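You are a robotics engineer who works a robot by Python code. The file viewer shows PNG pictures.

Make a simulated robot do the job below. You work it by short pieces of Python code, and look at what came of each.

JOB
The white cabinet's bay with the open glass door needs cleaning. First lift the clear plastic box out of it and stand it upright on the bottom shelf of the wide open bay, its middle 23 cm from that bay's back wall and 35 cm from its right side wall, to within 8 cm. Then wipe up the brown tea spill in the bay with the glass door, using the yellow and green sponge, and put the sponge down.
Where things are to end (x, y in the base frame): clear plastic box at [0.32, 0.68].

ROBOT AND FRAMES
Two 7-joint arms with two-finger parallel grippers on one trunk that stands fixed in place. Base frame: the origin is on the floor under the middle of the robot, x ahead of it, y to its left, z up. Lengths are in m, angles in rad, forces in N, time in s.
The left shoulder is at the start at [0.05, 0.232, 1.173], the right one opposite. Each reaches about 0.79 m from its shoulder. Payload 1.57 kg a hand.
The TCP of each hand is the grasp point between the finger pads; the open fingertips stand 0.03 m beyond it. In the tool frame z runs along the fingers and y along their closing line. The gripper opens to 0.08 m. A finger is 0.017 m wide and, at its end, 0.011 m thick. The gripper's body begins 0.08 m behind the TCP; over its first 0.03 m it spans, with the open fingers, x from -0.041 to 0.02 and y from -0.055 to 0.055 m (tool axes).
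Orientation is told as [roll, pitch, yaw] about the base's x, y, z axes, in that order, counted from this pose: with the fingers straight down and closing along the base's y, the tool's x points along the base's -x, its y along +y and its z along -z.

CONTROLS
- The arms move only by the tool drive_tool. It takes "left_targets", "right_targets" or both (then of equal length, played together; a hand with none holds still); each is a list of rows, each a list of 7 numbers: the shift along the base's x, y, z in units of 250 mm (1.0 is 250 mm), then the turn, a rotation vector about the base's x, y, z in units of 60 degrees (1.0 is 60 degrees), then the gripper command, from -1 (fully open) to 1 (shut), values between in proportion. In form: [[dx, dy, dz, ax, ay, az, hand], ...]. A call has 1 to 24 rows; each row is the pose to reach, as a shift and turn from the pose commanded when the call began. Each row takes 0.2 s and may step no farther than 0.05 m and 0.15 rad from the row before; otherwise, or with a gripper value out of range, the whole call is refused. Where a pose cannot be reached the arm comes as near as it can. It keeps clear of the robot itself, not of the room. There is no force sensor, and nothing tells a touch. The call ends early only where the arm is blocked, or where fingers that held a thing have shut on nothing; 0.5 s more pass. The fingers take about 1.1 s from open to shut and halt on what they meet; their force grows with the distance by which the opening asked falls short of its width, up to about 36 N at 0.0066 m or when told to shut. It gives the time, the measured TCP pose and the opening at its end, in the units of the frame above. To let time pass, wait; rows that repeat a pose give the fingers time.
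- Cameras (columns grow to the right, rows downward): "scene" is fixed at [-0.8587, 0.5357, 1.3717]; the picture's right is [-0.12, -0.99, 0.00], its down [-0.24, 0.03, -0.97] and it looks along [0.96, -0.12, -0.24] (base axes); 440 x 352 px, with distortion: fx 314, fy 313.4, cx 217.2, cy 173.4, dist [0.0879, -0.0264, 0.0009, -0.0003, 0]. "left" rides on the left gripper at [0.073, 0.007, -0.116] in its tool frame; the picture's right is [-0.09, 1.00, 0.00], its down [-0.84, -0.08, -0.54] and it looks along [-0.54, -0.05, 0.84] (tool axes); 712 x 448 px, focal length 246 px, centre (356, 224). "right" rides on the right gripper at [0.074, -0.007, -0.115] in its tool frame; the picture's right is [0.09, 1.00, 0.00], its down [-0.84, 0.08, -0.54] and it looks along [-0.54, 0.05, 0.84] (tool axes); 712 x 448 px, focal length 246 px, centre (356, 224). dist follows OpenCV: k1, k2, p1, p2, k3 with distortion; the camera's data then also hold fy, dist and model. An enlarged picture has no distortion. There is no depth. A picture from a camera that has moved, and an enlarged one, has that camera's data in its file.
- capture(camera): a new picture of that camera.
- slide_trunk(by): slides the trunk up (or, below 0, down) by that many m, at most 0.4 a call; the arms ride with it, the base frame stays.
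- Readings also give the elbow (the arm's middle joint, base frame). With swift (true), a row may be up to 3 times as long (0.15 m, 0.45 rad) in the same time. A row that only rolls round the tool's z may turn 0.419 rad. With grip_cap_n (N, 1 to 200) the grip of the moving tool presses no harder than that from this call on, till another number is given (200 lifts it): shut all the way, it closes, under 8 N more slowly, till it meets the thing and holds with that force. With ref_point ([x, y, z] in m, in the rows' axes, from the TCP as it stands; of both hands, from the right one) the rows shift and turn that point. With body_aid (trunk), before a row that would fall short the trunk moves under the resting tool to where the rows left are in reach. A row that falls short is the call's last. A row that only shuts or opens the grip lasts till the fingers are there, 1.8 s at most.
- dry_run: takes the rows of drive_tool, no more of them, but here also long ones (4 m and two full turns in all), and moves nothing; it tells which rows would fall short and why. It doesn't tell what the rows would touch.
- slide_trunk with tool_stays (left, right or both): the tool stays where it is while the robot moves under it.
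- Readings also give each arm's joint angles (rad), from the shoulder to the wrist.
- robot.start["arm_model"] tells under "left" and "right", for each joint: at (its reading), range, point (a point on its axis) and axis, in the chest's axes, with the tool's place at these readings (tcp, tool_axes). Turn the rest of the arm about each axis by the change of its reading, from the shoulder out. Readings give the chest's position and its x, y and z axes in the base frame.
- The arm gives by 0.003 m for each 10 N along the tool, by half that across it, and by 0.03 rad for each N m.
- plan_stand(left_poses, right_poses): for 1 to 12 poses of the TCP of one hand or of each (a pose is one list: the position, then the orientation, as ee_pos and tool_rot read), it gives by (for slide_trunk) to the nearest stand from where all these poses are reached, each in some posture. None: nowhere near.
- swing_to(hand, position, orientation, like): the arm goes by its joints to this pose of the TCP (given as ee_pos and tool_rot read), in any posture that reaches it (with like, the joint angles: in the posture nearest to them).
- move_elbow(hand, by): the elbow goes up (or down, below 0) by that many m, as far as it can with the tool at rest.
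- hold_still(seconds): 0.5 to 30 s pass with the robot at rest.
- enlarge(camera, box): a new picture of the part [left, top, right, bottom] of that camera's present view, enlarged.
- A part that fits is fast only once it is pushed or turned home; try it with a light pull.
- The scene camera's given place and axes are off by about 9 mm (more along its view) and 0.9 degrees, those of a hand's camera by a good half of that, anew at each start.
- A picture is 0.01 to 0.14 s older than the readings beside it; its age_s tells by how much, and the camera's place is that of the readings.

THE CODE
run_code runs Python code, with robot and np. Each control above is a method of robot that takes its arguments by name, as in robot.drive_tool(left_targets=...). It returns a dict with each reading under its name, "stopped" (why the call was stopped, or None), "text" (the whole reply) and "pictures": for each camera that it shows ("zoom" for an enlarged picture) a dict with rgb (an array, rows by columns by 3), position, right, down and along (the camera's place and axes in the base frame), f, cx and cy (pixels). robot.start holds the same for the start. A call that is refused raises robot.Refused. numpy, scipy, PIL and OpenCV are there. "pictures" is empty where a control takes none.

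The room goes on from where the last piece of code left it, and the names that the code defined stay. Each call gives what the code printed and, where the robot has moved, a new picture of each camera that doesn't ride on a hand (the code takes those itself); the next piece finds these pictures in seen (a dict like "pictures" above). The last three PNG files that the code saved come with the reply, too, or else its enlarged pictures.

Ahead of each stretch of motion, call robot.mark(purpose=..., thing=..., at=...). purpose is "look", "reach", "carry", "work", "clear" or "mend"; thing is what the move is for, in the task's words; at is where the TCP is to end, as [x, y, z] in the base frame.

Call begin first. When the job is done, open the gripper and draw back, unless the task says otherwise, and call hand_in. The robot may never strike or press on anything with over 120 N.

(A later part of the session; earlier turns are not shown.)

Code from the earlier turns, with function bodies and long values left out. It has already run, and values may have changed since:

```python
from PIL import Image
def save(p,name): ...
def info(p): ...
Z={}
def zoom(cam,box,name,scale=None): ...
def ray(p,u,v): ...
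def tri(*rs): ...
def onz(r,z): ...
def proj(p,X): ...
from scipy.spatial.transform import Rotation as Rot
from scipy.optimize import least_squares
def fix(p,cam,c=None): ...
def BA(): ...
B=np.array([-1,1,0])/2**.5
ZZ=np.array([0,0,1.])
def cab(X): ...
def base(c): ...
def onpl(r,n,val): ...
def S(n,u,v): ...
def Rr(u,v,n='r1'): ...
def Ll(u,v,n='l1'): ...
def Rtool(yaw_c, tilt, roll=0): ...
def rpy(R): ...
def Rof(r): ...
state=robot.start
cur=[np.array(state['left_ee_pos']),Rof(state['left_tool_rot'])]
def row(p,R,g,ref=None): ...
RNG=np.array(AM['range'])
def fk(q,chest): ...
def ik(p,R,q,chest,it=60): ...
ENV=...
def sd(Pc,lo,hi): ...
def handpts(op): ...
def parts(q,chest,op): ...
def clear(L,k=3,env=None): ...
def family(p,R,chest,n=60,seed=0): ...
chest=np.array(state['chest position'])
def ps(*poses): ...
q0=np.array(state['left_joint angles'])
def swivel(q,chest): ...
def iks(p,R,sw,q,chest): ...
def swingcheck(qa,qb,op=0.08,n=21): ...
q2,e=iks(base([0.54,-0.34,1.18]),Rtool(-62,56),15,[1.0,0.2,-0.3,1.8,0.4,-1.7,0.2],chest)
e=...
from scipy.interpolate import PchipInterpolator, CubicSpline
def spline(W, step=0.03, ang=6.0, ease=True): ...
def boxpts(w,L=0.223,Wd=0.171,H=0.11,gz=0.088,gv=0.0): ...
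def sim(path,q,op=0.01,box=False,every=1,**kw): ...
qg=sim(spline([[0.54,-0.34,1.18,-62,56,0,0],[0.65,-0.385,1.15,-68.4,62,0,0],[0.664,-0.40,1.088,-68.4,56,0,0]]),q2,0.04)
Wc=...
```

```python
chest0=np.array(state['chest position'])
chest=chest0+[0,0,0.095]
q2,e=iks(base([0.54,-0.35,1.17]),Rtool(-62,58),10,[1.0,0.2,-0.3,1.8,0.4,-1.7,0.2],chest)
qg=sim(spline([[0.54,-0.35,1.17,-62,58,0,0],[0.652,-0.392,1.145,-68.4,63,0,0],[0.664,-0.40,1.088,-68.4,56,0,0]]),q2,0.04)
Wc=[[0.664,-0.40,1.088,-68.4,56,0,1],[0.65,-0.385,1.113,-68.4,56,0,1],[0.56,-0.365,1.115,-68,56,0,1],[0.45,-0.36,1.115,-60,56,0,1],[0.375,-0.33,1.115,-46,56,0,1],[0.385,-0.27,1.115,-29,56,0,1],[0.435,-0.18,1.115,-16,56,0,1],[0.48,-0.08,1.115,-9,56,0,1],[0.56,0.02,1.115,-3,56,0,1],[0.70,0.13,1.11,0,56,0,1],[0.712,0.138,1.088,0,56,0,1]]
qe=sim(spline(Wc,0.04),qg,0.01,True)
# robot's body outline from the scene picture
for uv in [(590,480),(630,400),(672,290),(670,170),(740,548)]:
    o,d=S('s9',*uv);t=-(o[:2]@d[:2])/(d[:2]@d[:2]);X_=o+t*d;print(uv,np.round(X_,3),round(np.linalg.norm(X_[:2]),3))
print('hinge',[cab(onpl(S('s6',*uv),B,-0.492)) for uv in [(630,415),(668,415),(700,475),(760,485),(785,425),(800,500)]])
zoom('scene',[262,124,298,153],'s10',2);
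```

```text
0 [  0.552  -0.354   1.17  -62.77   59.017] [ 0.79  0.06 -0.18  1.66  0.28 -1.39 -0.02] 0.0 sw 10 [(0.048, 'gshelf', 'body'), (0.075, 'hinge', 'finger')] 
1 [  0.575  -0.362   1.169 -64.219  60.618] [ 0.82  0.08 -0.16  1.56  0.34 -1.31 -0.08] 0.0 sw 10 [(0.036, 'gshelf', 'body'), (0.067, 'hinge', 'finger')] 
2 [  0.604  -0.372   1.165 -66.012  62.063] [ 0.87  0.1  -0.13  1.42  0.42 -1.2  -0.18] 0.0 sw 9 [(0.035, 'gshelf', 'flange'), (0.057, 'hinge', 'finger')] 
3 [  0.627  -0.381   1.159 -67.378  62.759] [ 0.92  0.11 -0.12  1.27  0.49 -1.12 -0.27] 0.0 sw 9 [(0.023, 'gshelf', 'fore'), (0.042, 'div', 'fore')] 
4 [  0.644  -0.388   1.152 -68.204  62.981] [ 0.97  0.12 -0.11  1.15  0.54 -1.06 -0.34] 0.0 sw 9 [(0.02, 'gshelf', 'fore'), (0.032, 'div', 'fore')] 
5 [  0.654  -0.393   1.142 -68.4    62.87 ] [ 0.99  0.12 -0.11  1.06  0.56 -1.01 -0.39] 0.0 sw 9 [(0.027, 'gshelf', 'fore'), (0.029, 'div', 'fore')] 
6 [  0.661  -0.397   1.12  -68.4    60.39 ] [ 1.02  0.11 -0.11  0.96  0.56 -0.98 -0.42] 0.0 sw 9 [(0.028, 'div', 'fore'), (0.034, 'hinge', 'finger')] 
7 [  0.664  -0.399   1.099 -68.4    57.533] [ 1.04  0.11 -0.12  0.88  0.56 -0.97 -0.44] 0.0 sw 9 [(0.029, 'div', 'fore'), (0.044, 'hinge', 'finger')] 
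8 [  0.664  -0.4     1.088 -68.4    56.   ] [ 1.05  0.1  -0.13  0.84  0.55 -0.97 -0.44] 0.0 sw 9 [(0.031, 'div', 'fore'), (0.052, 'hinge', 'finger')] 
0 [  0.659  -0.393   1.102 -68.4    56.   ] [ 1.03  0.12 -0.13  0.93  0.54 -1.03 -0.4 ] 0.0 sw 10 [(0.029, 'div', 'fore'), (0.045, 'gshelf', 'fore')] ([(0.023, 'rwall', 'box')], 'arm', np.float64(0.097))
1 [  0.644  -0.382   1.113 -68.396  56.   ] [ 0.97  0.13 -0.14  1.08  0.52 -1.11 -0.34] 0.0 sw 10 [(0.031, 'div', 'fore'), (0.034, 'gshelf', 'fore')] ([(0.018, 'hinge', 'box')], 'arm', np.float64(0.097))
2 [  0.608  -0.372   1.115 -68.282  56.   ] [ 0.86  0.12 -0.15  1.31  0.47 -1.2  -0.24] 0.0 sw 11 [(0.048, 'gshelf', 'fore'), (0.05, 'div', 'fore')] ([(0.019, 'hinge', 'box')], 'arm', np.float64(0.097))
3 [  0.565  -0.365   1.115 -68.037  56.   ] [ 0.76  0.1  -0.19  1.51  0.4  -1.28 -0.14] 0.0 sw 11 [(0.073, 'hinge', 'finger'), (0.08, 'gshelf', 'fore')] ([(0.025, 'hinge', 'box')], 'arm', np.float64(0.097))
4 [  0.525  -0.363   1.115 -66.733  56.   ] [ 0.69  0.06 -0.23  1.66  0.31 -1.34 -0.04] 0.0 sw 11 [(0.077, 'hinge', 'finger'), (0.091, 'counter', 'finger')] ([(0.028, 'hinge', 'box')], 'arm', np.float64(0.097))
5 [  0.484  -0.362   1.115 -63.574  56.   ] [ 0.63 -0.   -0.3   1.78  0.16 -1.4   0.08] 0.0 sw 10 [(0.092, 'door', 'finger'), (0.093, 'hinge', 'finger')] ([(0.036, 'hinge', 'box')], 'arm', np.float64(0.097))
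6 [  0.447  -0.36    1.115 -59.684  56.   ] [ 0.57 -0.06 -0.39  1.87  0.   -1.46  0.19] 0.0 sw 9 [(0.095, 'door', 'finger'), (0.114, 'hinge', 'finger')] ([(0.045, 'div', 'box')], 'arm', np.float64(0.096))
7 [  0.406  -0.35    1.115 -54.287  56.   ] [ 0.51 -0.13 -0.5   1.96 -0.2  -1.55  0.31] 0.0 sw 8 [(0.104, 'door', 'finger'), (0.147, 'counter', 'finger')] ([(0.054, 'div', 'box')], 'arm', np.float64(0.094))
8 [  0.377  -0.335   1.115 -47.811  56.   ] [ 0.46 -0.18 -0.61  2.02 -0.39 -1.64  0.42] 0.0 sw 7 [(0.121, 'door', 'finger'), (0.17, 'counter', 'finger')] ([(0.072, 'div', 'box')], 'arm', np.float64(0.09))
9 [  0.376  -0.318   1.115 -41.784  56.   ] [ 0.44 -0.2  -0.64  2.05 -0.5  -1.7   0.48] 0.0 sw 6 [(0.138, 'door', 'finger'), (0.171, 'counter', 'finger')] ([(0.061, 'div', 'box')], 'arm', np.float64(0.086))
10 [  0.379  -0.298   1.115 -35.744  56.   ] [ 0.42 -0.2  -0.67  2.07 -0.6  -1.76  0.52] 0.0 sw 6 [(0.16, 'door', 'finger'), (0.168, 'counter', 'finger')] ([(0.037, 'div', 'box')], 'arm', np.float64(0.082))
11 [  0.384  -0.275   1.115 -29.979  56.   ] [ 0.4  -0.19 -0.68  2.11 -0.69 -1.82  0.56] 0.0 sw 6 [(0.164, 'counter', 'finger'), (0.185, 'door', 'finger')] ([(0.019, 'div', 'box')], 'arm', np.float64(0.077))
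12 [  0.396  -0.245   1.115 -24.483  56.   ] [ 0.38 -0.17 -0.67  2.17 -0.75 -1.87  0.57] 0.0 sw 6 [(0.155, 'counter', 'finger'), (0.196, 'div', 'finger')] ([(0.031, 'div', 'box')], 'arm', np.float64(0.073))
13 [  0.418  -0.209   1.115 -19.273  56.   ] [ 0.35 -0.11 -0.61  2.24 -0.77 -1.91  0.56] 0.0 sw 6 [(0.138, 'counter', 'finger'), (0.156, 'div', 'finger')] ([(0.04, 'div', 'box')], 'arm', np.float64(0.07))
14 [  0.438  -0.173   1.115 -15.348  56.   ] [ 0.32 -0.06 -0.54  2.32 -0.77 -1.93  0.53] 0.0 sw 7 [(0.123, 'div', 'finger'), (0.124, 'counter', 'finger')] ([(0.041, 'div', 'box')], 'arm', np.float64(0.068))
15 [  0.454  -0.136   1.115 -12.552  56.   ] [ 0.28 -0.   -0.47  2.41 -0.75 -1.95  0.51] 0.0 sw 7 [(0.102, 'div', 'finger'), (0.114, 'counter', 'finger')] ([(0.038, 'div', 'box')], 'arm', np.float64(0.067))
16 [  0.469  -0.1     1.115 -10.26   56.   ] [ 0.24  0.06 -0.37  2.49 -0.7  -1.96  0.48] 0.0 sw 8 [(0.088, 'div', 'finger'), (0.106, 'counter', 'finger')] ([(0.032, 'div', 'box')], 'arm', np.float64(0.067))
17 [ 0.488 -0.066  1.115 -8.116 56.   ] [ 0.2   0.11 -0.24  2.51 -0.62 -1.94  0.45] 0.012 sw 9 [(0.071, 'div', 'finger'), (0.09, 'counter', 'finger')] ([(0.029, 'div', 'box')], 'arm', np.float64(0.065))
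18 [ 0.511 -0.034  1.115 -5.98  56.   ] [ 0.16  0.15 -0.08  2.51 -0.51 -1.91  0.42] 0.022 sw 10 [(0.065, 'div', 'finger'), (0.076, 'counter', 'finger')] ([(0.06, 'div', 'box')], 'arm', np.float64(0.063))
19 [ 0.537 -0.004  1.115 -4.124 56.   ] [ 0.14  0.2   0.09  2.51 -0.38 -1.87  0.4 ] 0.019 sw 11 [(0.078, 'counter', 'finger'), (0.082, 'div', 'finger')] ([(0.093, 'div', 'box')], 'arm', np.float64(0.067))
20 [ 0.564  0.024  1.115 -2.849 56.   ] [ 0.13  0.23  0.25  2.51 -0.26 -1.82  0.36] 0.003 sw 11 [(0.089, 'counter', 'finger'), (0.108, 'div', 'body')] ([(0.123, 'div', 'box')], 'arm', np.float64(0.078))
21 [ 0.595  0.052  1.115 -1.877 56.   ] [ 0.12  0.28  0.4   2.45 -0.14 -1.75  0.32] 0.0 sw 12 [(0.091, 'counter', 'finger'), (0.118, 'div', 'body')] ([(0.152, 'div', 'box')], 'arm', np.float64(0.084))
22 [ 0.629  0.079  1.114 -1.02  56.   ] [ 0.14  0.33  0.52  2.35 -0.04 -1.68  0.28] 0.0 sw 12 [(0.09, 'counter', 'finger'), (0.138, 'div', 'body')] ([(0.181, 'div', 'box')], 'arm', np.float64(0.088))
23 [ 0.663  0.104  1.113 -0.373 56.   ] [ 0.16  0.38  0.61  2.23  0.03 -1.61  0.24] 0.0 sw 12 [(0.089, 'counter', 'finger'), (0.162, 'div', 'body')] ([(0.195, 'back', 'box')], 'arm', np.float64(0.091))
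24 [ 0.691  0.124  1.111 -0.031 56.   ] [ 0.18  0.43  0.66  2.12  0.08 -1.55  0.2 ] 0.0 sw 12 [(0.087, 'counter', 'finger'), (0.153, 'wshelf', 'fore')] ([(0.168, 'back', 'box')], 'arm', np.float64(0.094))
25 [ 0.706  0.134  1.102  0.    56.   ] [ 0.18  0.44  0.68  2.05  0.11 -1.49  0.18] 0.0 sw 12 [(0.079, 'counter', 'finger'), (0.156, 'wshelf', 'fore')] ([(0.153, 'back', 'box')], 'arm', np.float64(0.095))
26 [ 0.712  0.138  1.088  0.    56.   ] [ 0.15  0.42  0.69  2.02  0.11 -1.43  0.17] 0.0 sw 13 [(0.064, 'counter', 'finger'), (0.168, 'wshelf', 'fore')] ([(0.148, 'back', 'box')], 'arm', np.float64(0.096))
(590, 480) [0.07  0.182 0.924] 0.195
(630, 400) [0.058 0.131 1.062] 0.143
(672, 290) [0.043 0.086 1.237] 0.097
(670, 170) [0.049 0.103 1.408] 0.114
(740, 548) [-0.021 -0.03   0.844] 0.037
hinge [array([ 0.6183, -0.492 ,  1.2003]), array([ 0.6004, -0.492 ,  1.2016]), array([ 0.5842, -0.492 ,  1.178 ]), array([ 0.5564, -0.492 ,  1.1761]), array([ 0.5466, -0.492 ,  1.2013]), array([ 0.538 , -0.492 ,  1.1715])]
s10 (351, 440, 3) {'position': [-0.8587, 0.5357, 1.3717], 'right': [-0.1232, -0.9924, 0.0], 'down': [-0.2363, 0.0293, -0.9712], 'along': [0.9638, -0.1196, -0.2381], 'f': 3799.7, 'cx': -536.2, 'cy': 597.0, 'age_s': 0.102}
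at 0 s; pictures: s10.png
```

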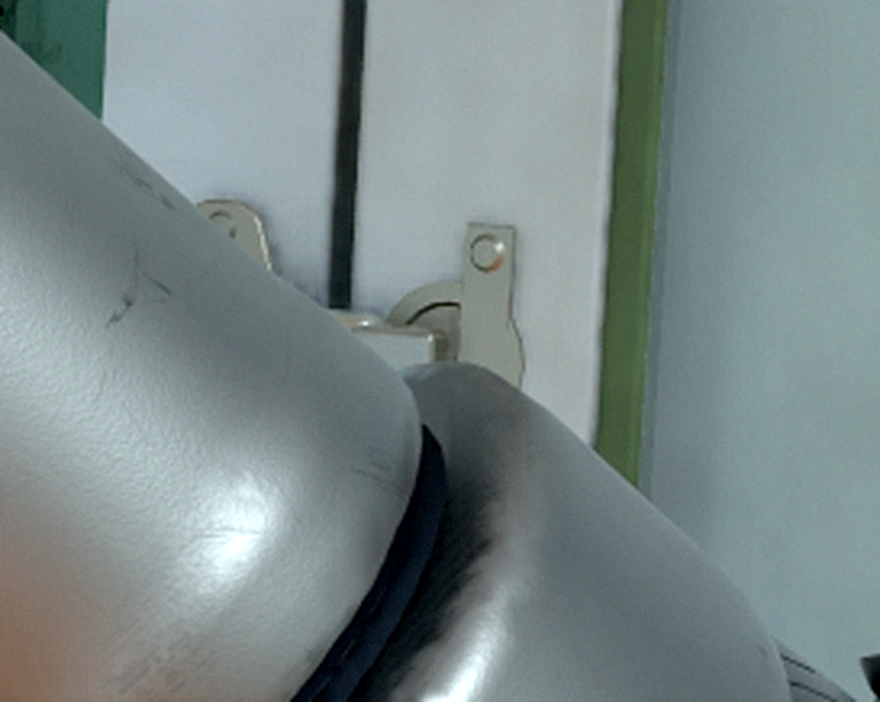

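```python
ENV['hinge']=([0.55,-0.5,1.15],[0.66,-0.472,1.185])
chest=chest0+[0,0,0.09]
q2,e=iks(base([0.54,-0.35,1.17]),Rtool(-62,58),12,[1.0,0.2,-0.3,1.8,0.4,-1.7,0.2],chest);print(np.round(q2,2),e,clear(parts(q2,chest,0.08)))
for a,b,z,yaw,tilt in [(0.40,-0.12,1.22,-55,10),(0.38,-0.15,1.22,-55,13),(0.38,-0.15,1.2,-55,13),(0.38,-0.18,1.22,-58,15),(0.36,-0.16,1.22,-58,15),(0.40,-0.18,1.22,-58,20),(0.38,-0.15,1.25,-55,13)]:
    for sw in (55,70,85):
        q1,e=iks(base([a,b,z]),Rtool(yaw,tilt),sw,[1.6,0.7,-0.9,1.9,1.6,-1.9,0.9],chest)
        print((a,b,z,yaw,tilt,sw),np.round(q1,2),round(e,4),swingcheck(q0,q1),swingcheck(q1,q2))
```

```text
[ 0.8   0.07 -0.22  1.71  0.27 -1.45  0.05] 7.493509832082777e-10 [(0.057, 'gshelf', 'body'), (0.083, 'hinge', 'finger'), (0.088, 'door', 'finger')]
(0.4, -0.12, 1.22, -55, 10, 55) [ 1.6   0.83 -0.98  2.09  1.75 -2.01  1.1 ] 0.001 ((0.061, 'wshelf', 'fore'), 'sink', np.float64(0.015), 'dev', np.float64(0.097)) ((0.054, 'gshelf', 'body'), 'sink', np.float64(0.0), 'dev', np.float64(0.083))
(0.4, -0.12, 1.22, -55, 10, 70) [ 1.61  0.83 -0.98  2.09  1.75 -2.01  1.1 ] 0.0001 ((0.061, 'wshelf', 'fore'), 'sink', np.float64(0.015), 'dev', np.float64(0.097)) ((0.054, 'gshelf', 'body'), 'sink', np.float64(0.0), 'dev', np.float64(0.083))
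(0.4, -0.12, 1.22, -55, 10, 85) [ 1.9   0.92 -1.34  2.09  1.85 -1.8   1.05] 0.0 ((0.06, 'wshelf', 'fore'), 'sink', np.float64(0.008), 'dev', np.float64(0.089)) ((0.054, 'gshelf', 'body'), 'sink', np.float64(0.0), 'dev', np.float64(0.116))
(0.38, -0.15, 1.22, -55, 13, 55) [ 1.59  0.71 -0.97  2.09  1.67 -2.01  1.18] 0.001 ((0.058, 'wshelf', 'fore'), 'sink', np.float64(0.019), 'dev', np.float64(0.102)) ((0.055, 'gshelf', 'body'), 'sink', np.float64(0.0), 'dev', np.float64(0.089))
(0.38, -0.15, 1.22, -55, 13, 70) [ 1.59  0.71 -0.98  2.08  1.67 -2.01  1.18] 0.0 ((0.058, 'wshelf', 'fore'), 'sink', np.float64(0.019), 'dev', np.float64(0.102)) ((0.055, 'gshelf', 'body'), 'sink', np.float64(0.0), 'dev', np.float64(0.09))
(0.38, -0.15, 1.22, -55, 13, 85) [ 1.86  0.8  -1.29  2.08  1.78 -1.79  1.15] 0.0 ((0.058, 'wshelf', 'fore'), 'sink', np.float64(0.01), 'dev', np.float64(0.092)) ((0.055, 'gshelf', 'body'), 'sink', np.float64(0.0), 'dev', np.float64(0.119))
(0.38, -0.15, 1.2, -55, 13, 55) [ 1.5   0.71 -0.95  2.12  1.61 -2.01  1.18] 0.0009 ((0.06, 'wshelf', 'fore'), 'sink', np.float64(0.015), 'dev', np.float64(0.108)) ((0.056, 'gshelf', 'body'), 'sink', np.float64(0.0), 'dev', np.float64(0.085))
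(0.38, -0.15, 1.2, -55, 13, 70) [ 1.52  0.72 -0.97  2.12  1.62 -1.99  1.18] 0.0 ((0.06, 'wshelf', 'fore'), 'sink', np.float64(0.015), 'dev', np.float64(0.107)) ((0.056, 'gshelf', 'body'), 'sink', np.float64(0.0), 'dev', np.float64(0.087))
(0.38, -0.15, 1.2, -55, 13, 85) [ 1.81  0.82 -1.3   2.12  1.74 -1.76  1.16] 0.0 ((0.06, 'wshelf', 'fore'), 'sink', np.float64(0.005), 'dev', np.float64(0.096)) ((0.055, 'gshelf', 'body'), 'sink', np.float64(0.0), 'dev', np.float64(0.12))
(0.38, -0.18, 1.22, -58, 15, 55) [ 1.56  0.63 -0.96  2.02  1.58 -2.01  1.11] 0.0009 ((0.048, 'wshelf', 'fore'), 'sink', np.float64(0.024), 'dev', np.float64(0.112)) ((0.056, 'gshelf', 'body'), 'sink', np.float64(0.0), 'dev', np.float64(0.084))
(0.38, -0.18, 1.22, -58, 15, 70) [ 1.58  0.64 -0.99  2.02  1.59 -1.99  1.11] 0.0 ((0.048, 'wshelf', 'fore'), 'sink', np.float64(0.024), 'dev', np.float64(0.111)) ((0.056, 'gshelf', 'body'), 'sink', np.float64(0.0), 'dev', np.float64(0.086))
(0.38, -0.18, 1.22, -58, 15, 85) [ 1.83  0.73 -1.29  2.02  1.72 -1.77  1.09] 0.0 ((0.048, 'wshelf', 'fore'), 'sink', np.float64(0.012), 'dev', np.float64(0.099)) ((0.055, 'gshelf', 'body'), 'sink', np.float64(0.0), 'dev', np.float64(0.117))
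(0.36, -0.16, 1.22, -58, 15, 55) [ 1.57  0.65 -0.95  2.12  1.65 -2.01  1.21] 0.001 ((0.062, 'wshelf', 'fore'), 'sink', np.float64(0.021), 'dev', np.float64(0.103)) ((0.056, 'gshelf', 'body'), 'sink', np.float64(0.0), 'dev', np.float64(0.094))
(0.36, -0.16, 1.22, -58, 15, 70) [ 1.58  0.65 -0.96  2.12  1.65 -2.01  1.21] 0.0 ((0.062, 'wshelf', 'fore'), 'sink', np.float64(0.021), 'dev', np.float64(0.102)) ((0.056, 'gshelf', 'body'), 'sink', np.float64(0.0), 'dev', np.float64(0.094))
(0.36, -0.16, 1.22, -58, 15, 85) [ 1.84  0.75 -1.26  2.12  1.76 -1.78  1.18] 0.0 ((0.063, 'wshelf', 'fore'), 'sink', np.float64(0.009), 'dev', np.float64(0.091)) ((0.055, 'gshelf', 'body'), 'sink', np.float64(0.0), 'dev', np.float64(0.123))
(0.4, -0.18, 1.22, -58, 20, 55) [ 1.48  0.66 -0.88  2.06  1.47 -2.01  1.04] 0.0007 ((0.053, 'wshelf', 'fore'), 'sink', np.float64(0.028), 'dev', np.float64(0.118)) ((0.056, 'gshelf', 'body'), 'sink', np.float64(0.0), 'dev', np.float64(0.074))
(0.4, -0.18, 1.22, -58, 20, 70) [ 1.56  0.71 -0.98  2.06  1.52 -1.93  1.05] 0.0 ((0.053, 'wshelf', 'fore'), 'sink', np.float64(0.025), 'dev', np.float64(0.114)) ((0.055, 'gshelf', 'body'), 'sink', np.float64(0.0), 'dev', np.float64(0.083))
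(0.4, -0.18, 1.22, -58, 20, 85) [ 1.84  0.8  -1.31  2.06  1.65 -1.71  1.05] 0.0 ((0.053, 'wshelf', 'fore'), 'sink', np.float64(0.014), 'dev', np.float64(0.103)) ((0.054, 'gshelf', 'body'), 'sink', np.float64(0.0), 'dev', np.float64(0.116))
(0.38, -0.15, 1.25, -55, 13, 55) [ 1.71  0.71 -1.01  2.02  1.75 -2.01  1.17] 0.0012 ((0.055, 'wshelf', 'fore'), 'sink', np.float64(0.027), 'dev', np.float64(0.093)) ((0.055, 'gshelf', 'body'), 'sink', np.float64(0.0), 'dev', np.float64(0.094))
(0.38, -0.15, 1.25, -55, 13, 70) [ 1.71  0.71 -1.02  2.02  1.75 -2.01  1.17] 0.0002 ((0.054, 'wshelf', 'fore'), 'sink', np.float64(0.027), 'dev', np.float64(0.093)) ((0.055, 'gshelf', 'body'), 'sink', np.float64(0.0), 'dev', np.float64(0.094))
(0.38, -0.15, 1.25, -55, 13, 85) [ 1.93  0.78 -1.28  2.02  1.84 -1.84  1.13] 0.0 ((0.054, 'wshelf', 'fore'), 'sink', np.float64(0.02), 'dev', np.float64(0.085)) ((0.054, 'gshelf', 'body'), 'sink', np.float64(0.0), 'dev', np.float64(0.117))
at 0 s; pictures: none, as the robot has not moved
```

```python
def upd(r,show=True):
    global state,chest,qn
    state=r;chest=np.array(r['chest position']);qn=np.array(r['left_joint angles'])
    if show: print('t',r['t'],'stopped',r['stopped'],'tcp',cab(r['left_ee_pos']),'rot',np.round(np.degrees(r['left_tool_rot']),1),'op',r['left_opening'],'q',qn,'elbow',cab(r['left_elbow']),'sw',round(swivel(qn,chest)),'chest',chest,clear(parts(qn,chest,r['left_opening']),2))
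def swing(w,q):
    global cur,wcur
    p,R=base(w[:3]),Rtool(*w[3:6])
    r=robot.swing_to(hand='left',position=p.tolist(),orientation=rpy(R).tolist(),like=list(map(float,q)));upd(r);cur=[p,R];wcur=list(w);return r
robot.mark(purpose='reach',thing='clear plastic box',at=base([0.664,-0.40,1.088]).tolist())
upd(robot.slide_trunk(by=0.09))
w1=[0.37,-0.16,1.21,-57,15,0,-1]
q1,e=iks(base(w1[:3]),Rtool(*w1[3:6]),78,[1.6,0.7,-0.9,1.9,1.6,-1.9,0.9],chest);print(np.round(q1,2),swingcheck(qn,q1))
r=swing(w1,q1);print(r['text'])
```

```text
t 1.7 stopped None tcp [0.4111 0.0164 1.309 ] rot [0.  0.  0.1] op 0.08 q [ 0.124  2.265  0.461  1.984  2.454 -1.728  0.616] elbow [0.3476 0.2881 1.4595] sw 113 chest [0.0004 0.0005 1.2631] [(0.12, 'wshelf', 'body'), (0.168, 'div', 'body')]
[ 1.68  0.74 -1.12  2.12  1.68 -1.87  1.18] ((0.062, 'wshelf', 'fore'), 'sink', np.float64(0.013), 'dev', np.float64(0.1))
t 5.1 stopped None tcp [ 0.3702 -0.1595  1.2107] rot [  0.1 -15.  -12.2] op 0.08 q [ 1.684  0.742 -1.126  2.124  1.674 -1.869  1.173] elbow [0.4906 0.1006 1.2968] sw 78 chest [0.0002 0.0005 1.2629] [(0.096, 'wshelf', 'upper'), (0.142, 'div', 'fore')]
t: 5.1
left_ee_pos: [0.3745, 0.149, 1.2107]
left_tool_rot: [0.002, -0.262, -0.213]
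left_opening: 0.08
left_joint angles: [1.684, 0.742, -1.126, 2.124, 1.674, -1.869, 1.173]
left_elbow: [0.2758, 0.418, 1.2968]
right_ee_pos: [0.3026, -0.295, 1.3237]
right_tool_rot: [0.0, 0.0, 0.001]
right_opening: 0.08
right_joint angles: [0.096, 2.442, 0.374, 1.873, -0.6, 1.653, -2.665]
right_elbow: [0.0458, -0.4161, 1.4953]
trunk travel left (down, up): [-0.432, 0.011]
chest position: [0.0002, 0.0005, 1.2629]
chest axes: [[1.0, 0.0, 0.0001], [0.0, 1.0, 0.0], [-0.0001, 0.0, 1.0]]
at 5 s; pictures: scene
```

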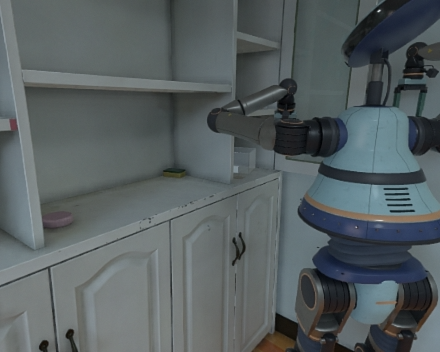

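```python
def cap(cam,name,flip=False):
    p=robot.capture(camera=cam)['pictures'][cam];Z[name]=p
    a=np.asarray(p['rgb']).astype(float);lo,hi=np.percentile(a,0.5),np.percentile(a,99.8);a=np.clip((a-lo)/(hi-lo),0,1)**0.85*255
    Image.fromarray(a.astype(np.uint8)).save(name+'.png');return p
cap('left','l4');zoom('scene',[222,130,284,180],'s11',2);zoom('right',[500,270,680,410],'r4');
```

```text
s11 (351, 440, 3) {'position': [-0.8587, 0.5357, 1.3717], 'right': [-0.1232, -0.9924, 0.0], 'down': [-0.2363, 0.0293, -0.9712], 'along': [0.9638, -0.1196, -0.2381], 'f': 2199.8, 'cx': -30.2, 'cy': 304.2, 'age_s': 0.114}
r4 (448, 712, 3) {'position': [0.2287, -0.3025, 1.4392], 'right': [-0.093, 0.9957, -0.0008], 'down': [0.8366, 0.0786, 0.5422], 'along': [0.54, 0.0497, -0.8402], 'f': 785.6, 'cx': -392.8, 'cy': -147.2, 'age_s': 0.026}
at 5 s; pictures: l4.png, s11.png, r4.png
```

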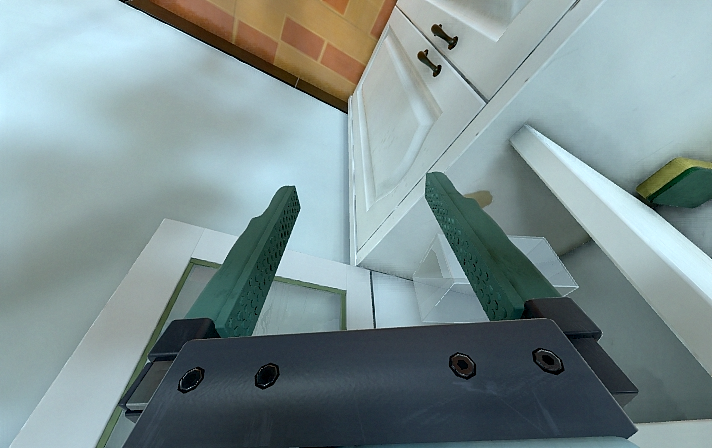

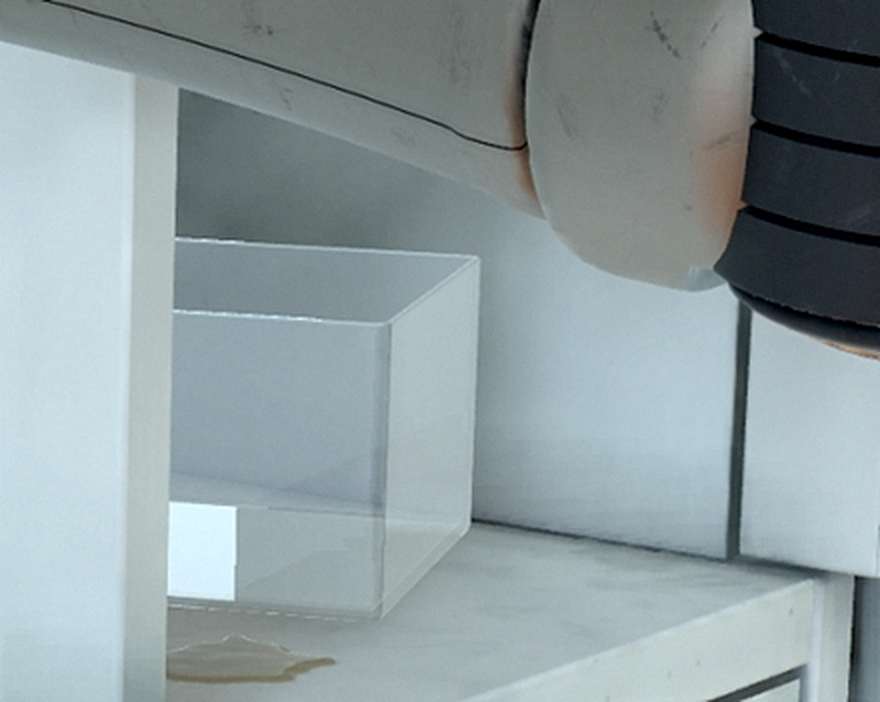

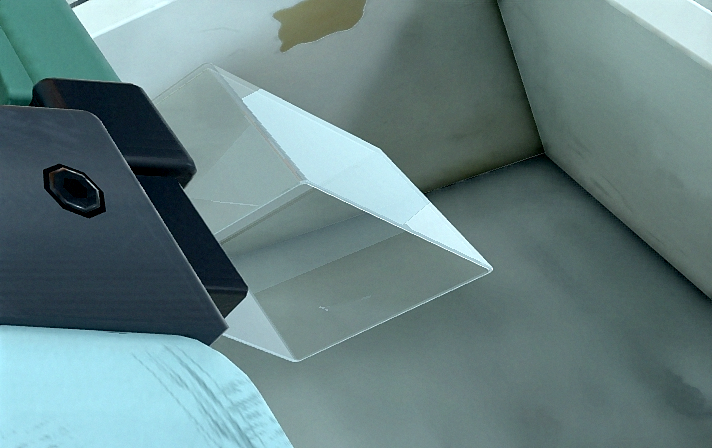

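```python
zoom('left',[390,215,590,335],'l5');zoom('left',[600,140,712,220],'l6');
def T(*rs): X_,e=tri(*rs);return cab(X_),e
print('FL top',T(S('s11',388,324),Rr(304,181,'r4'),Rr(477,268)))
print('FR top',T(S('s11',479,257),Ll(422,321,'l4')))
print('BL top',T(Rr(493,269,'r4'),Ll(578,287,'l4')))
print('div',cab(onz(Ll(526,124,'l4'),1)),cab(onz(Ll(509,140,'l4'),1)))
print('rwall front',T(S('s11',728,558),Ll(371,270,'l4')))
```

```text
l5 (448, 712, 3) {'position': [0.2765, 0.1761, 1.3023], 'right': [0.296, 0.9548, 0.0242], 'down': [0.6354, -0.2157, 0.7414], 'along': [0.7132, -0.2041, -0.6706], 'f': 874.0, 'cx': -121.0, 'cy': 42.4, 'age_s': 0.02}
l6 (448, 712, 3) {'position': [0.2765, 0.1761, 1.3023], 'right': [0.296, 0.9548, 0.0242], 'down': [0.6354, -0.2157, 0.7414], 'along': [0.7132, -0.2041, -0.6706], 'f': 1374.8, 'cx': -1281.6, 'cy': 470.4, 'age_s': 0.02}
FL top (array([ 0.6312, -0.3198,  1.1097]), [0.0007, 0.0007, 0.0003])
FR top (array([ 0.6894, -0.4728,  1.1102]), [0.0011, 0.0011])
BL top (array([ 0.8358, -0.2384,  1.1112]), [0.0001, 0.0001])
div [ 0.589 -0.103  1.   ] [ 0.5887 -0.1281  1.    ]
rwall front (array([ 0.5838, -0.4913,  1.0023]), [0.0007, 0.0007])
at 5 s; pictures: l5.png, l6.png
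```

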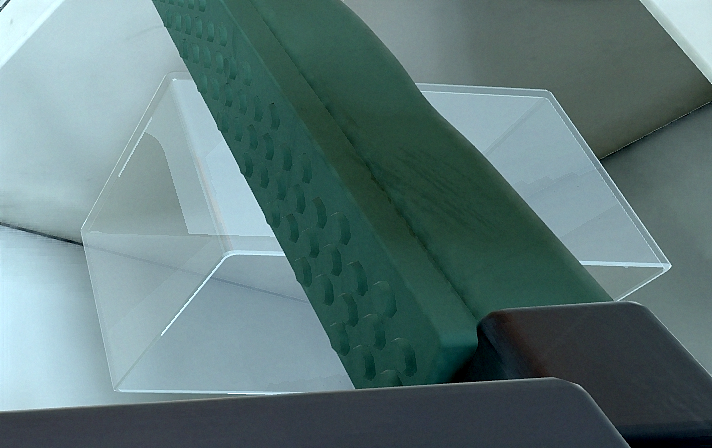

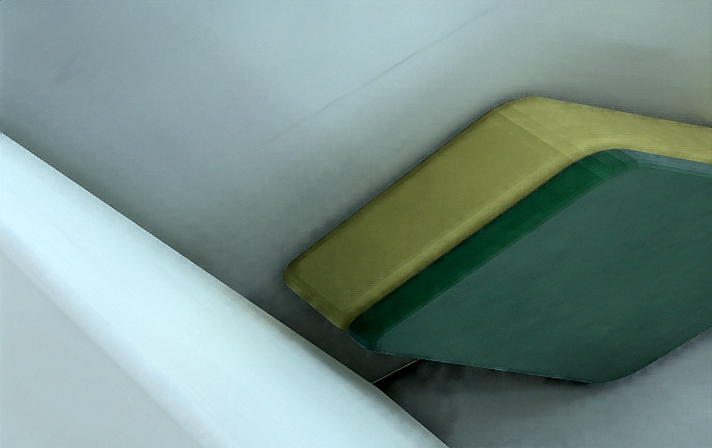

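```python
print([cab(onz(Ll(*uv,'l5'),1.11)) for uv in [(226,252),(113,391),(672,266)]])
print('sponge top FL',T(S('s2',440,319),Ll(636,165,'l6')),'FR',T(S('s2',514,282),Ll(372,349,'l6')),'BR',T(S('s2',280,260),Ll(606,384,'l6')))
print('sponge bottom',[cab(onz(Ll(*uv,'l6'),1.003)) for uv in [(518,93),(280,278),(711,127)]])
w2=[0.54,-0.35,1.17,-62,58,0,-1]
q2,e=iks(base(w2[:3]),Rtool(*w2[3:6]),12,q2,chest);print(np.round(q2,2),swingcheck(qn,q2))
r=swing(w2,q2)
cap('left','l7');
```

```text
[array([ 0.6295, -0.3197,  1.11  ]), array([ 0.6905, -0.4764,  1.11  ]), array([ 0.8391, -0.2384,  1.11  ])]
sponge top FL (array([ 0.8324, -0.0332,  1.0341]), [0.0002, 0.0002]) FR (array([ 0.8564, -0.092 ,  1.0323]), [0.0007, 0.0007]) BR (array([ 0.9454, -0.067 ,  1.0303]), [0.0018, 0.0018])
sponge bottom [array([ 0.8317, -0.0334,  1.003 ]), array([ 0.8513, -0.0927,  1.003 ]), array([ 0.8938, -0.0139,  1.003 ])]
[ 0.8   0.07 -0.22  1.7   0.28 -1.45  0.04] ((0.055, 'gshelf', 'body'), 'sink', np.float64(0.0), 'dev', np.float64(0.107))
t 7.0 stopped None tcp [ 0.5407 -0.3498  1.1701] rot [  0.2 -57.6 -17.1] op 0.08 q [ 1.162  0.602 -0.941  1.7    0.684 -1.145  0.635] elbow [0.4722 0.0689 1.1716] sw 61 chest [-0.0011 -0.0008  1.263 ] [(0.059, 'gshelf', 'body'), (0.081, 'div', 'fore')]
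at 7 s; pictures: scene, l7.png
```

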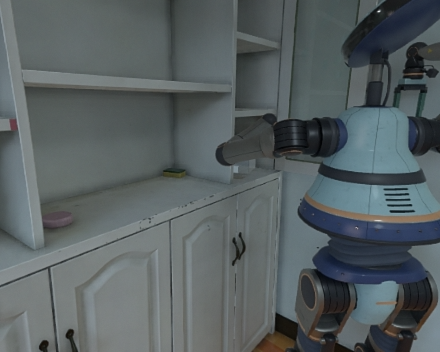

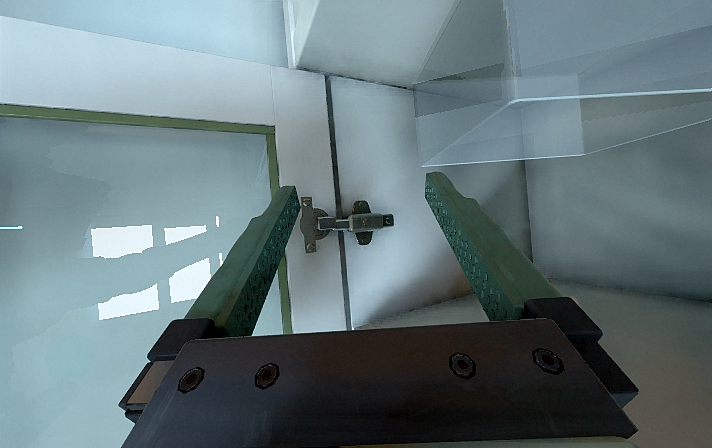

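```python
print([cab(onz(Ll(*uv,'l7'),1.11)) for uv in [(513,100),(421,166),(584,155)]])
print('hinge',[cab(onpl(Ll(*uv,'l7'),B,-0.48)) for uv in [(320,218),(320,231),(393,214),(393,228),(361,201),(364,245)]])
for sw in (20,10,0,-10):
    q,e=iks(*cur,sw,qn,chest);print(sw,np.round(q,2),cab(fk(q,chest)[0][3]))
upd(robot.move_elbow(hand='left',by=-0.115));print(state['text'][:200])
```

```text
[array([ 0.6282, -0.319 ,  1.11  ]), array([ 0.6887, -0.4716,  1.11  ]), array([ 0.8955, -0.3935,  1.11  ])]
hinge [array([ 0.5555, -0.48  ,  1.1656]), array([ 0.5543, -0.48  ,  1.1792]), array([ 0.647, -0.48 ,  1.167]), array([ 0.6453, -0.48  ,  1.1839]), array([ 0.6052, -0.48  ,  1.1496]), array([ 0.6044, -0.48  ,  1.1998])]
20 [ 0.83  0.18 -0.32  1.7   0.35 -1.41  0.14] [0.3912 0.     1.0807]
10 [ 0.8   0.05 -0.2   1.7   0.26 -1.45  0.02] [ 0.3647 -0.0218  1.0715]
0 [ 0.78 -0.08 -0.08  1.7   0.16 -1.48 -0.12] [ 0.3371 -0.0441  1.0684]
-10 [ 0.78 -0.21  0.04  1.7   0.06 -1.49 -0.25] [ 0.3094 -0.0662  1.0715]
t 8.5 stopped None tcp [ 0.5403 -0.3495  1.1703] rot [  0.1 -58.1 -17.2] op 0.08 q [ 0.798  0.082 -0.223  1.705  0.283 -1.44   0.045] elbow [ 0.37   -0.0158  1.0732] sw 12 chest [ 0.001  -0.0001  1.2639] [(0.057, 'gshelf', 'body'), (0.082, 'hinge', 'finger')]
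t: 8.5
left_ee_pos: [0.6292, 0.1349, 1.1703]
left_tool_rot: [0.001, -1.014, -0.3]
left_opening: 0.08
left_joint angles: [0.798, 0.082, -0.223, 1.705, 0.283, -1.44, 0.045]
left_elbow: [0.2728, 0.2504,
at 8 s; pictures: scene
```

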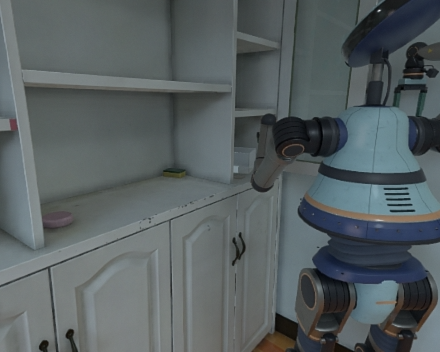

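```python
def rows_of(path): return [row(base(w[:3]),Rtool(*w[3:6]),float(np.clip(w[6],-1,1))) for w in path]
def dry(path): return robot.dry_run(left_targets=rows_of(path))['text']
def go(path,**kw):
    global cur,wcur
    r=robot.drive_tool(left_targets=rows_of(path),**kw);upd(r)
    w=path[-1];cur=[base(w[:3]),Rtool(*w[3:6])];wcur=list(w)
    if r['stopped'] or 'short' in r['text']: print(r['text'])
    return r
Wa=[wcur,[0.615,-0.38,1.155,-67,61,0,-0.2]]
Wb=[Wa[-1],[0.656,-0.396,1.14,-68.7,61,0,-0.1],[0.6615,-0.398,1.088,-68.7,56,0,0.1]]
q,e=iks(base(Wa[-1][:3]),Rtool(*Wa[-1][3:6]),65,qn,chest);print(clear(parts(q,chest,0.05)))
pa,pb=spline(Wa),spline(Wb,0.025)
sim(np.r_[pa,pb],qn,0.045);print(dry(np.r_[pa,pb]))
if clear(parts(q,chest,0.05))[0][0]>0.01: go(pa);cap('left','l8')
```

```text
[(0.023, 'div', 'fore'), (0.03, 'gshelf', 'fore'), (0.05, 'hinge', 'finger')]
0 [  0.548  -0.353   1.168 -62.565  58.339] [ 0.81  0.09 -0.22  1.67  0.3  -1.41  0.02] 0.0 sw 12 [(0.051, 'gshelf', 'body'), (0.079, 'hinge', 'finger')] 
1 [  0.565  -0.36    1.165 -63.694  59.016] [ 0.83  0.1  -0.2   1.59  0.34 -1.35 -0.03] 0.0 sw 12 [(0.041, 'gshelf', 'body'), (0.07, 'hinge', 'finger')] 
2 [  0.59   -0.37    1.16  -65.306  59.984] [ 0.87  0.11 -0.18  1.47  0.4  -1.26 -0.11] 0.0 sw 12 [(0.04, 'gshelf', 'body'), (0.061, 'hinge', 'finger')] 
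3 [  0.607  -0.377   1.157 -66.435  60.661] [ 0.9   0.12 -0.16  1.37  0.45 -1.2  -0.17] 0.0 sw 12 [(0.035, 'gshelf', 'flange'), (0.054, 'hinge', 'finger')] 
4 [  0.615  -0.38    1.155 -67.     61.   ] [ 0.92  0.13 -0.16  1.32  0.48 -1.17 -0.2 ] 0.0 sw 12 [(0.03, 'gshelf', 'fore'), (0.05, 'div', 'fore')] 
5 [  0.625  -0.384   1.154 -67.451  61.   ] [ 0.95  0.13 -0.15  1.25  0.5  -1.14 -0.24] 0.0 sw 11 [(0.022, 'gshelf', 'fore'), (0.044, 'div', 'fore')] 
6 [  0.644  -0.391   1.149 -68.245  61.   ] [ 1.    0.13 -0.15  1.12  0.54 -1.08 -0.31] 0.0 sw 11 [(0.016, 'gshelf', 'fore'), (0.034, 'div', 'fore')] 
7 [  0.657  -0.396   1.138 -68.7    60.978] [ 1.03  0.13 -0.14  1.01  0.58 -1.03 -0.38] 0.0 sw 11 [(0.024, 'gshelf', 'fore'), (0.028, 'div', 'fore')] 
8 [  0.66   -0.397   1.119 -68.7    59.364] [ 1.04  0.13 -0.15  0.95  0.58 -1.   -0.4 ] 0.0 sw 11 [(0.027, 'div', 'fore'), (0.038, 'gshelf', 'fore')] 
9 [  0.661  -0.398   1.099 -68.7    57.215] [ 1.04  0.12 -0.15  0.9   0.58 -0.99 -0.42] 0.0 sw 11 [(0.028, 'div', 'fore'), (0.051, 'gshelf', 'fore')] 
10 [  0.662  -0.398   1.088 -68.7    56.   ] [ 1.04  0.12 -0.16  0.87  0.58 -0.98 -0.42] 0.0 sw 11 [(0.029, 'div', 'fore'), (0.057, 'rwall', 'finger')] 
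every row is in reach
t 9.9 stopped None tcp [ 0.6166 -0.3799  1.1557] rot [ -0.5 -61.1 -21.4] op 0.0482 q [ 0.923  0.129 -0.162  1.311  0.478 -1.162 -0.197] elbow [ 0.3962 -0.0199  1.1041] sw 12 chest [0.0011 0.0002 1.2638] [(0.029, 'gshelf', 'fore'), (0.049, 'div', 'fore')]
at 10 s; pictures: scene, l8.png
```

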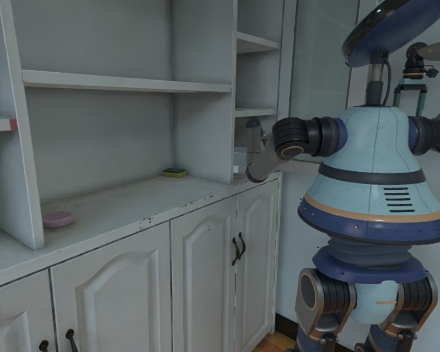

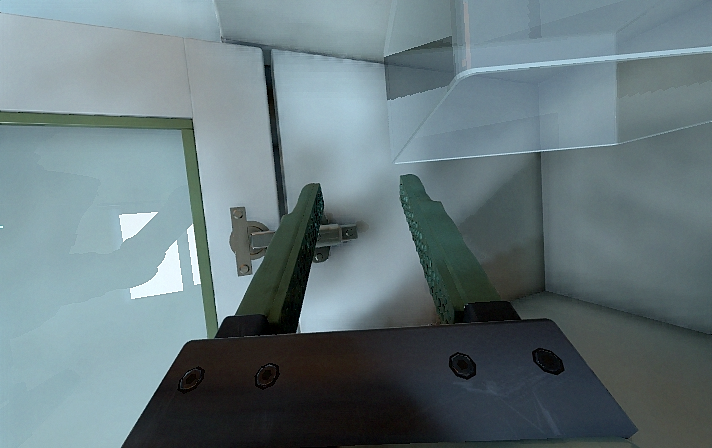

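```python
print([cab(onz(Ll(*uv,'l8'),1.11)) for uv in [(459,72),(394,163),(617,144)]])
go(pb);cap('left','l9');zoom('right',[500,250,690,410],'r5');
```

```text
[array([ 0.6299, -0.3207,  1.11  ]), array([ 0.6908, -0.471 ,  1.11  ]), array([ 0.8954, -0.3945,  1.11  ])]
t 11.4 stopped None tcp [ 0.6604 -0.3978  1.0883] rot [  0.2 -56.2 -24.1] op 0.0376 q [ 1.044  0.124 -0.168  0.864  0.586 -0.977 -0.426] elbow [ 0.4086 -0.0369  1.133 ] sw 12 chest [0.0011 0.0001 1.2638] [(0.029, 'div', 'fore'), (0.058, 'rwall', 'finger')]
r5 (448, 712, 3) {'position': [0.2287, -0.3025, 1.4393], 'right': [-0.093, 0.9957, -0.0005], 'down': [0.8365, 0.0784, 0.5423], 'along': [0.5401, 0.05, -0.8401], 'f': 687.4, 'cx': -284.8, 'cy': -72.8, 'age_s': 0.032}
at 11 s; pictures: scene, l9.png, r5.png
```

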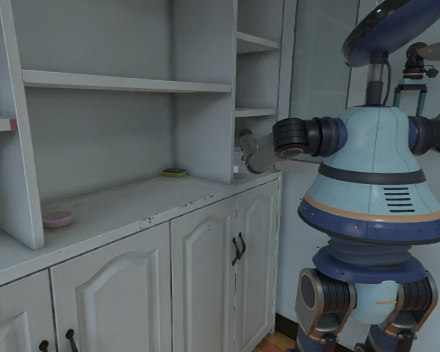

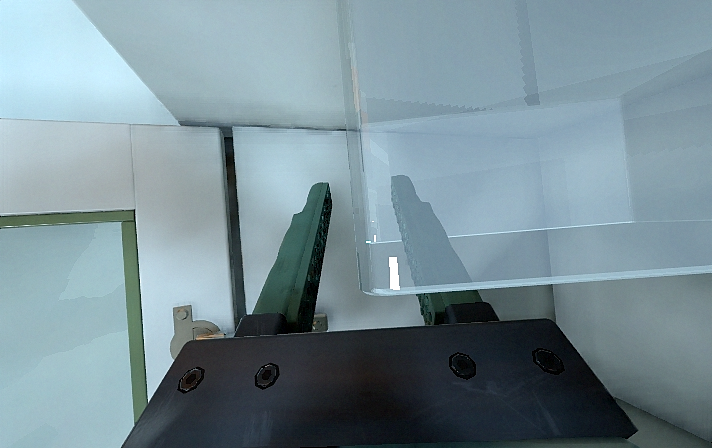

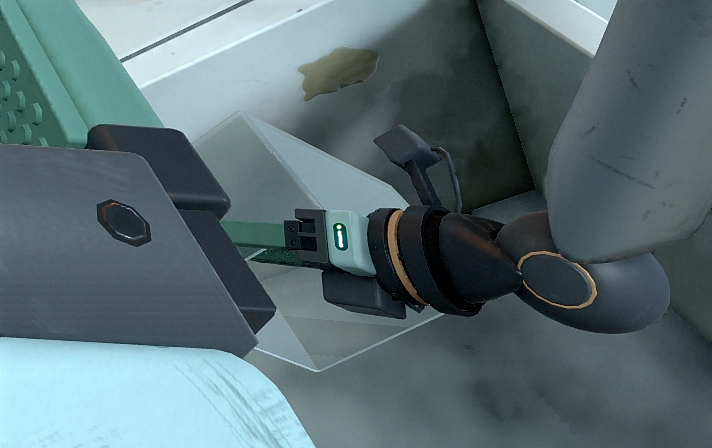

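```python
go(np.array([wcur[:6]+[1]]))
def evalpath(path,q,box=True):
    out=[]
    env={k:v for k,v in ENV.items() if k!='counter'}
    for w in path:
        q,e=ik(base(w[:3]),Rtool(*w[3:6]),q,chest,15);P=fk(q,chest)[0]
        cb=clear(boxpts(w,0.222,0.167),1,env)[0][0]
        out.append([e,cb,(np.minimum(q-RNG[:,0],RNG[:,1]-q)).min(),np.linalg.norm(P[3,:2]),P[3,2]])
    return np.array(out),q
Wc=[wcur,[0.654,-0.386,1.113,-68.7,56,0,1],[0.56,-0.368,1.118,-68,56,0,1],[0.45,-0.368,1.118,-60,56,0,1],[0.38,-0.345,1.115,-46,56,0,1],[0.385,-0.29,1.112,-28,56,0,1],[0.44,-0.195,1.112,-13,56,0,1],[0.492,-0.092,1.112,-5,56,0,1],[0.575,-0.01,1.112,-2,56,0,1],[0.695,0.122,1.112,0,56,0,1]]
pc=spline(Wc,0.035)
sim(pc,qn,0.005,True);print(len(pc));print(dry(pc[::2]))
cap('left','l10');
```

```text
t 12.4 stopped None tcp [ 0.6615 -0.398   1.0882] rot [  0.1 -56.1 -23.9] op 0.0028 q [ 1.042  0.126 -0.166  0.867  0.586 -0.979 -0.426] elbow [ 0.4093 -0.0339  1.131 ] sw 12 chest [0.0011 0.0001 1.2638] [(0.028, 'div', 'fore'), (0.059, 'gshelf', 'fore')]
0 [  0.659  -0.392   1.102 -68.7    56.   ] [ 1.03  0.14 -0.17  0.93  0.58 -1.03 -0.39] 0.0 sw 12 [(0.026, 'div', 'fore'), (0.045, 'gshelf', 'fore')] ([(0.023, 'rwall', 'box')], 'arm', np.float64(0.097))
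1 [  0.65   -0.384   1.114 -68.695  56.   ] [ 1.    0.15 -0.17  1.04  0.56 -1.1  -0.34] 0.0 sw 13 [(0.026, 'div', 'fore'), (0.033, 'gshelf', 'fore')] ([(0.027, 'hinge', 'box')], 'arm', np.float64(0.097))
2 [  0.62   -0.375   1.117 -68.546  56.   ] [ 0.91  0.15 -0.18  1.25  0.52 -1.18 -0.25] 0.0 sw 13 [(0.039, 'gshelf', 'fore'), (0.041, 'div', 'fore')] ([(0.021, 'hinge', 'box')], 'arm', np.float64(0.097))
3 [  0.58   -0.369   1.118 -68.226  56.   ] [ 0.82  0.13 -0.21  1.45  0.45 -1.25 -0.14] 0.0 sw 14 [(0.065, 'gshelf', 'fore'), (0.069, 'div', 'fore')] ([(0.026, 'hinge', 'box')], 'arm', np.float64(0.097))
4 [  0.544  -0.368   1.118 -67.592  56.   ] [ 0.75  0.1  -0.24  1.58  0.38 -1.31 -0.05] 0.0 sw 14 [(0.083, 'hinge', 'finger'), (0.085, 'gshelf', 'body')] ([(0.027, 'hinge', 'box')], 'arm', np.float64(0.097))
5 [  0.508  -0.368   1.118 -65.576  56.   ] [ 0.7   0.06 -0.3   1.7   0.27 -1.36  0.05] 0.0 sw 13 [(0.087, 'door', 'finger'), (0.092, 'hinge', 'finger')] ([(0.029, 'hinge', 'box')], 'arm', np.float64(0.097))
6 [  0.473  -0.368   1.118 -62.49   56.   ] [ 0.65  0.01 -0.36  1.79  0.14 -1.42  0.16] 0.0 sw 13 [(0.087, 'door', 'finger'), (0.107, 'counter', 'finger')] ([(0.043, 'hinge', 'box')], 'arm', np.float64(0.096))
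7 [  0.44   -0.367   1.118 -58.756  56.   ] [ 0.61 -0.05 -0.44  1.86 -0.01 -1.48  0.26] 0.0 sw 12 [(0.088, 'door', 'finger'), (0.126, 'counter', 'finger')] ([(0.048, 'door', 'box')], 'arm', np.float64(0.095))
8 [  0.401  -0.359   1.117 -52.878  56.   ] [ 0.56 -0.12 -0.55  1.93 -0.21 -1.58  0.39] 0.0 sw 11 [(0.097, 'door', 'finger'), (0.153, 'counter', 'finger')] ([(0.061, 'door', 'box')], 'arm', np.float64(0.093))
9 [  0.38   -0.346   1.115 -46.317  56.   ] [ 0.52 -0.17 -0.63  1.97 -0.38 -1.66  0.49] 0.0 sw 10 [(0.112, 'door', 'finger'), (0.169, 'counter', 'finger')] ([(0.078, 'div', 'box')], 'arm', np.float64(0.088))
10 [  0.381  -0.331   1.114 -40.223  56.   ] [ 0.51 -0.18 -0.66  1.98 -0.48 -1.72  0.55] 0.0 sw 10 [(0.127, 'door', 'finger'), (0.168, 'counter', 'finger')] ([(0.066, 'div', 'box')], 'arm', np.float64(0.085))
11 [  0.382  -0.313   1.113 -34.106  56.   ] [ 0.49 -0.19 -0.69  2.   -0.58 -1.78  0.6 ] 0.0 sw 10 [(0.147, 'door', 'finger'), (0.165, 'counter', 'finger')] ([(0.046, 'div', 'box')], 'arm', np.float64(0.08))
12 [  0.385  -0.292   1.112 -28.4    56.   ] [ 0.47 -0.19 -0.71  2.03 -0.67 -1.85  0.64] 0.0 sw 10 [(0.163, 'counter', 'finger'), (0.17, 'door', 'finger')] ([(0.023, 'div', 'box')], 'arm', np.float64(0.074))
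13 [  0.395  -0.266   1.112 -23.065  56.   ] [ 0.45 -0.17 -0.7   2.08 -0.73 -1.9   0.65] 0.0 sw 10 [(0.155, 'counter', 'finger'), (0.198, 'door', 'body')] ([(0.029, 'div', 'box')], 'arm', np.float64(0.068))
14 [  0.415  -0.235   1.112 -17.997  56.   ] [ 0.43 -0.12 -0.66  2.14 -0.76 -1.94  0.65] 0.0 sw 10 [(0.139, 'counter', 'finger'), (0.174, 'div', 'finger')] ([(0.039, 'div', 'box')], 'arm', np.float64(0.064))
15 [  0.436  -0.202   1.112 -13.797  56.   ] [ 0.41 -0.07 -0.6   2.2  -0.76 -1.97  0.63] 0.0 sw 10 [(0.124, 'counter', 'finger'), (0.138, 'div', 'finger')] ([(0.04, 'div', 'box')], 'arm', np.float64(0.062))
16 [  0.452  -0.171   1.112 -10.647  56.   ] [ 0.39 -0.01 -0.54  2.27 -0.76 -1.99  0.61] 0.0 sw 11 [(0.11, 'div', 'finger'), (0.114, 'counter', 'finger')] ([(0.037, 'div', 'box')], 'arm', np.float64(0.061))
17 [ 0.466 -0.139  1.112 -7.955 56.   ] [ 0.35  0.04 -0.48  2.34 -0.74 -2.01  0.59] 0.0 sw 11 [(0.09, 'div', 'finger'), (0.105, 'counter', 'finger')] ([(0.031, 'div', 'box')], 'arm', np.float64(0.06))
18 [ 0.482 -0.108  1.112 -5.853 56.   ] [ 0.32  0.09 -0.39  2.41 -0.7  -2.    0.56] 0.0 sw 12 [(0.075, 'div', 'finger'), (0.098, 'counter', 'finger')] ([(0.02, 'div', 'box')], 'arm', np.float64(0.061))
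19 [ 0.501 -0.08   1.112 -4.449 56.   ] [ 0.28  0.14 -0.28  2.45 -0.63 -1.98  0.54] 0.0 sw 12 [(0.059, 'div', 'finger'), (0.091, 'counter', 'finger')] ([(0.016, 'div', 'box')], 'arm', np.float64(0.064))
20 [ 0.525 -0.056  1.112 -3.399 56.   ] [ 0.25  0.19 -0.15  2.46 -0.53 -1.94  0.51] 0.0 sw 13 [(0.047, 'div', 'finger'), (0.088, 'counter', 'finger')] ([(0.042, 'div', 'box')], 'arm', np.float64(0.068))
21 [ 0.552 -0.032  1.112 -2.58  56.   ] [ 0.23  0.23 -0.01  2.44 -0.42 -1.89  0.49] 0.0 sw 13 [(0.057, 'div', 'finger'), (0.088, 'counter', 'finger')] ([(0.067, 'div', 'box')], 'arm', np.float64(0.072))
22 [ 0.577 -0.008  1.112 -1.953 56.   ] [ 0.21  0.28  0.12  2.42 -0.32 -1.84  0.46] 0.0 sw 14 [(0.076, 'div', 'body'), (0.088, 'counter', 'finger')] ([(0.092, 'div', 'box')], 'arm', np.float64(0.078))
23 [ 0.601  0.017  1.112 -1.409 56.   ] [ 0.2   0.31  0.25  2.38 -0.22 -1.78  0.42] 0.0 sw 14 [(0.083, 'div', 'body'), (0.088, 'counter', 'finger')] ([(0.118, 'div', 'box')], 'arm', np.float64(0.082))
24 [ 0.625  0.043  1.112 -0.911 56.   ] [ 0.18  0.35  0.36  2.33 -0.13 -1.72  0.38] 0.0 sw 15 [(0.088, 'counter', 'finger'), (0.102, 'div', 'body')] ([(0.144, 'div', 'box')], 'arm', np.float64(0.085))
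25 [ 0.648  0.068  1.112 -0.49  56.   ] [ 0.18  0.39  0.46  2.27 -0.04 -1.67  0.34] 0.0 sw 15 [(0.088, 'counter', 'finger'), (0.127, 'div', 'body')] ([(0.171, 'div', 'box')], 'arm', np.float64(0.088))
26 [ 0.671  0.094  1.112 -0.178 56.   ] [ 0.17  0.43  0.55  2.19  0.03 -1.61  0.3 ] 0.0 sw 15 [(0.088, 'counter', 'finger'), (0.153, 'div', 'body')] ([(0.188, 'back', 'box')], 'arm', np.float64(0.092))
27 [ 0.687  0.113  1.112 -0.04  56.   ] [ 0.17  0.46  0.61  2.13  0.08 -1.57  0.26] 0.0 sw 15 [(0.088, 'counter', 'finger'), (0.154, 'wshelf', 'fore')] ([(0.172, 'back', 'box')], 'arm', np.float64(0.093))
28 [ 0.695  0.122  1.112  0.    56.   ] [ 0.17  0.48  0.64  2.1   0.11 -1.55  0.24] 0.0 sw 15 [(0.088, 'counter', 'finger'), (0.151, 'wshelf', 'fore')] ([(0.165, 'back', 'box')], 'arm', np.float64(0.094))
29
every row is in reach
at 12 s; pictures: scene, l10.png
```

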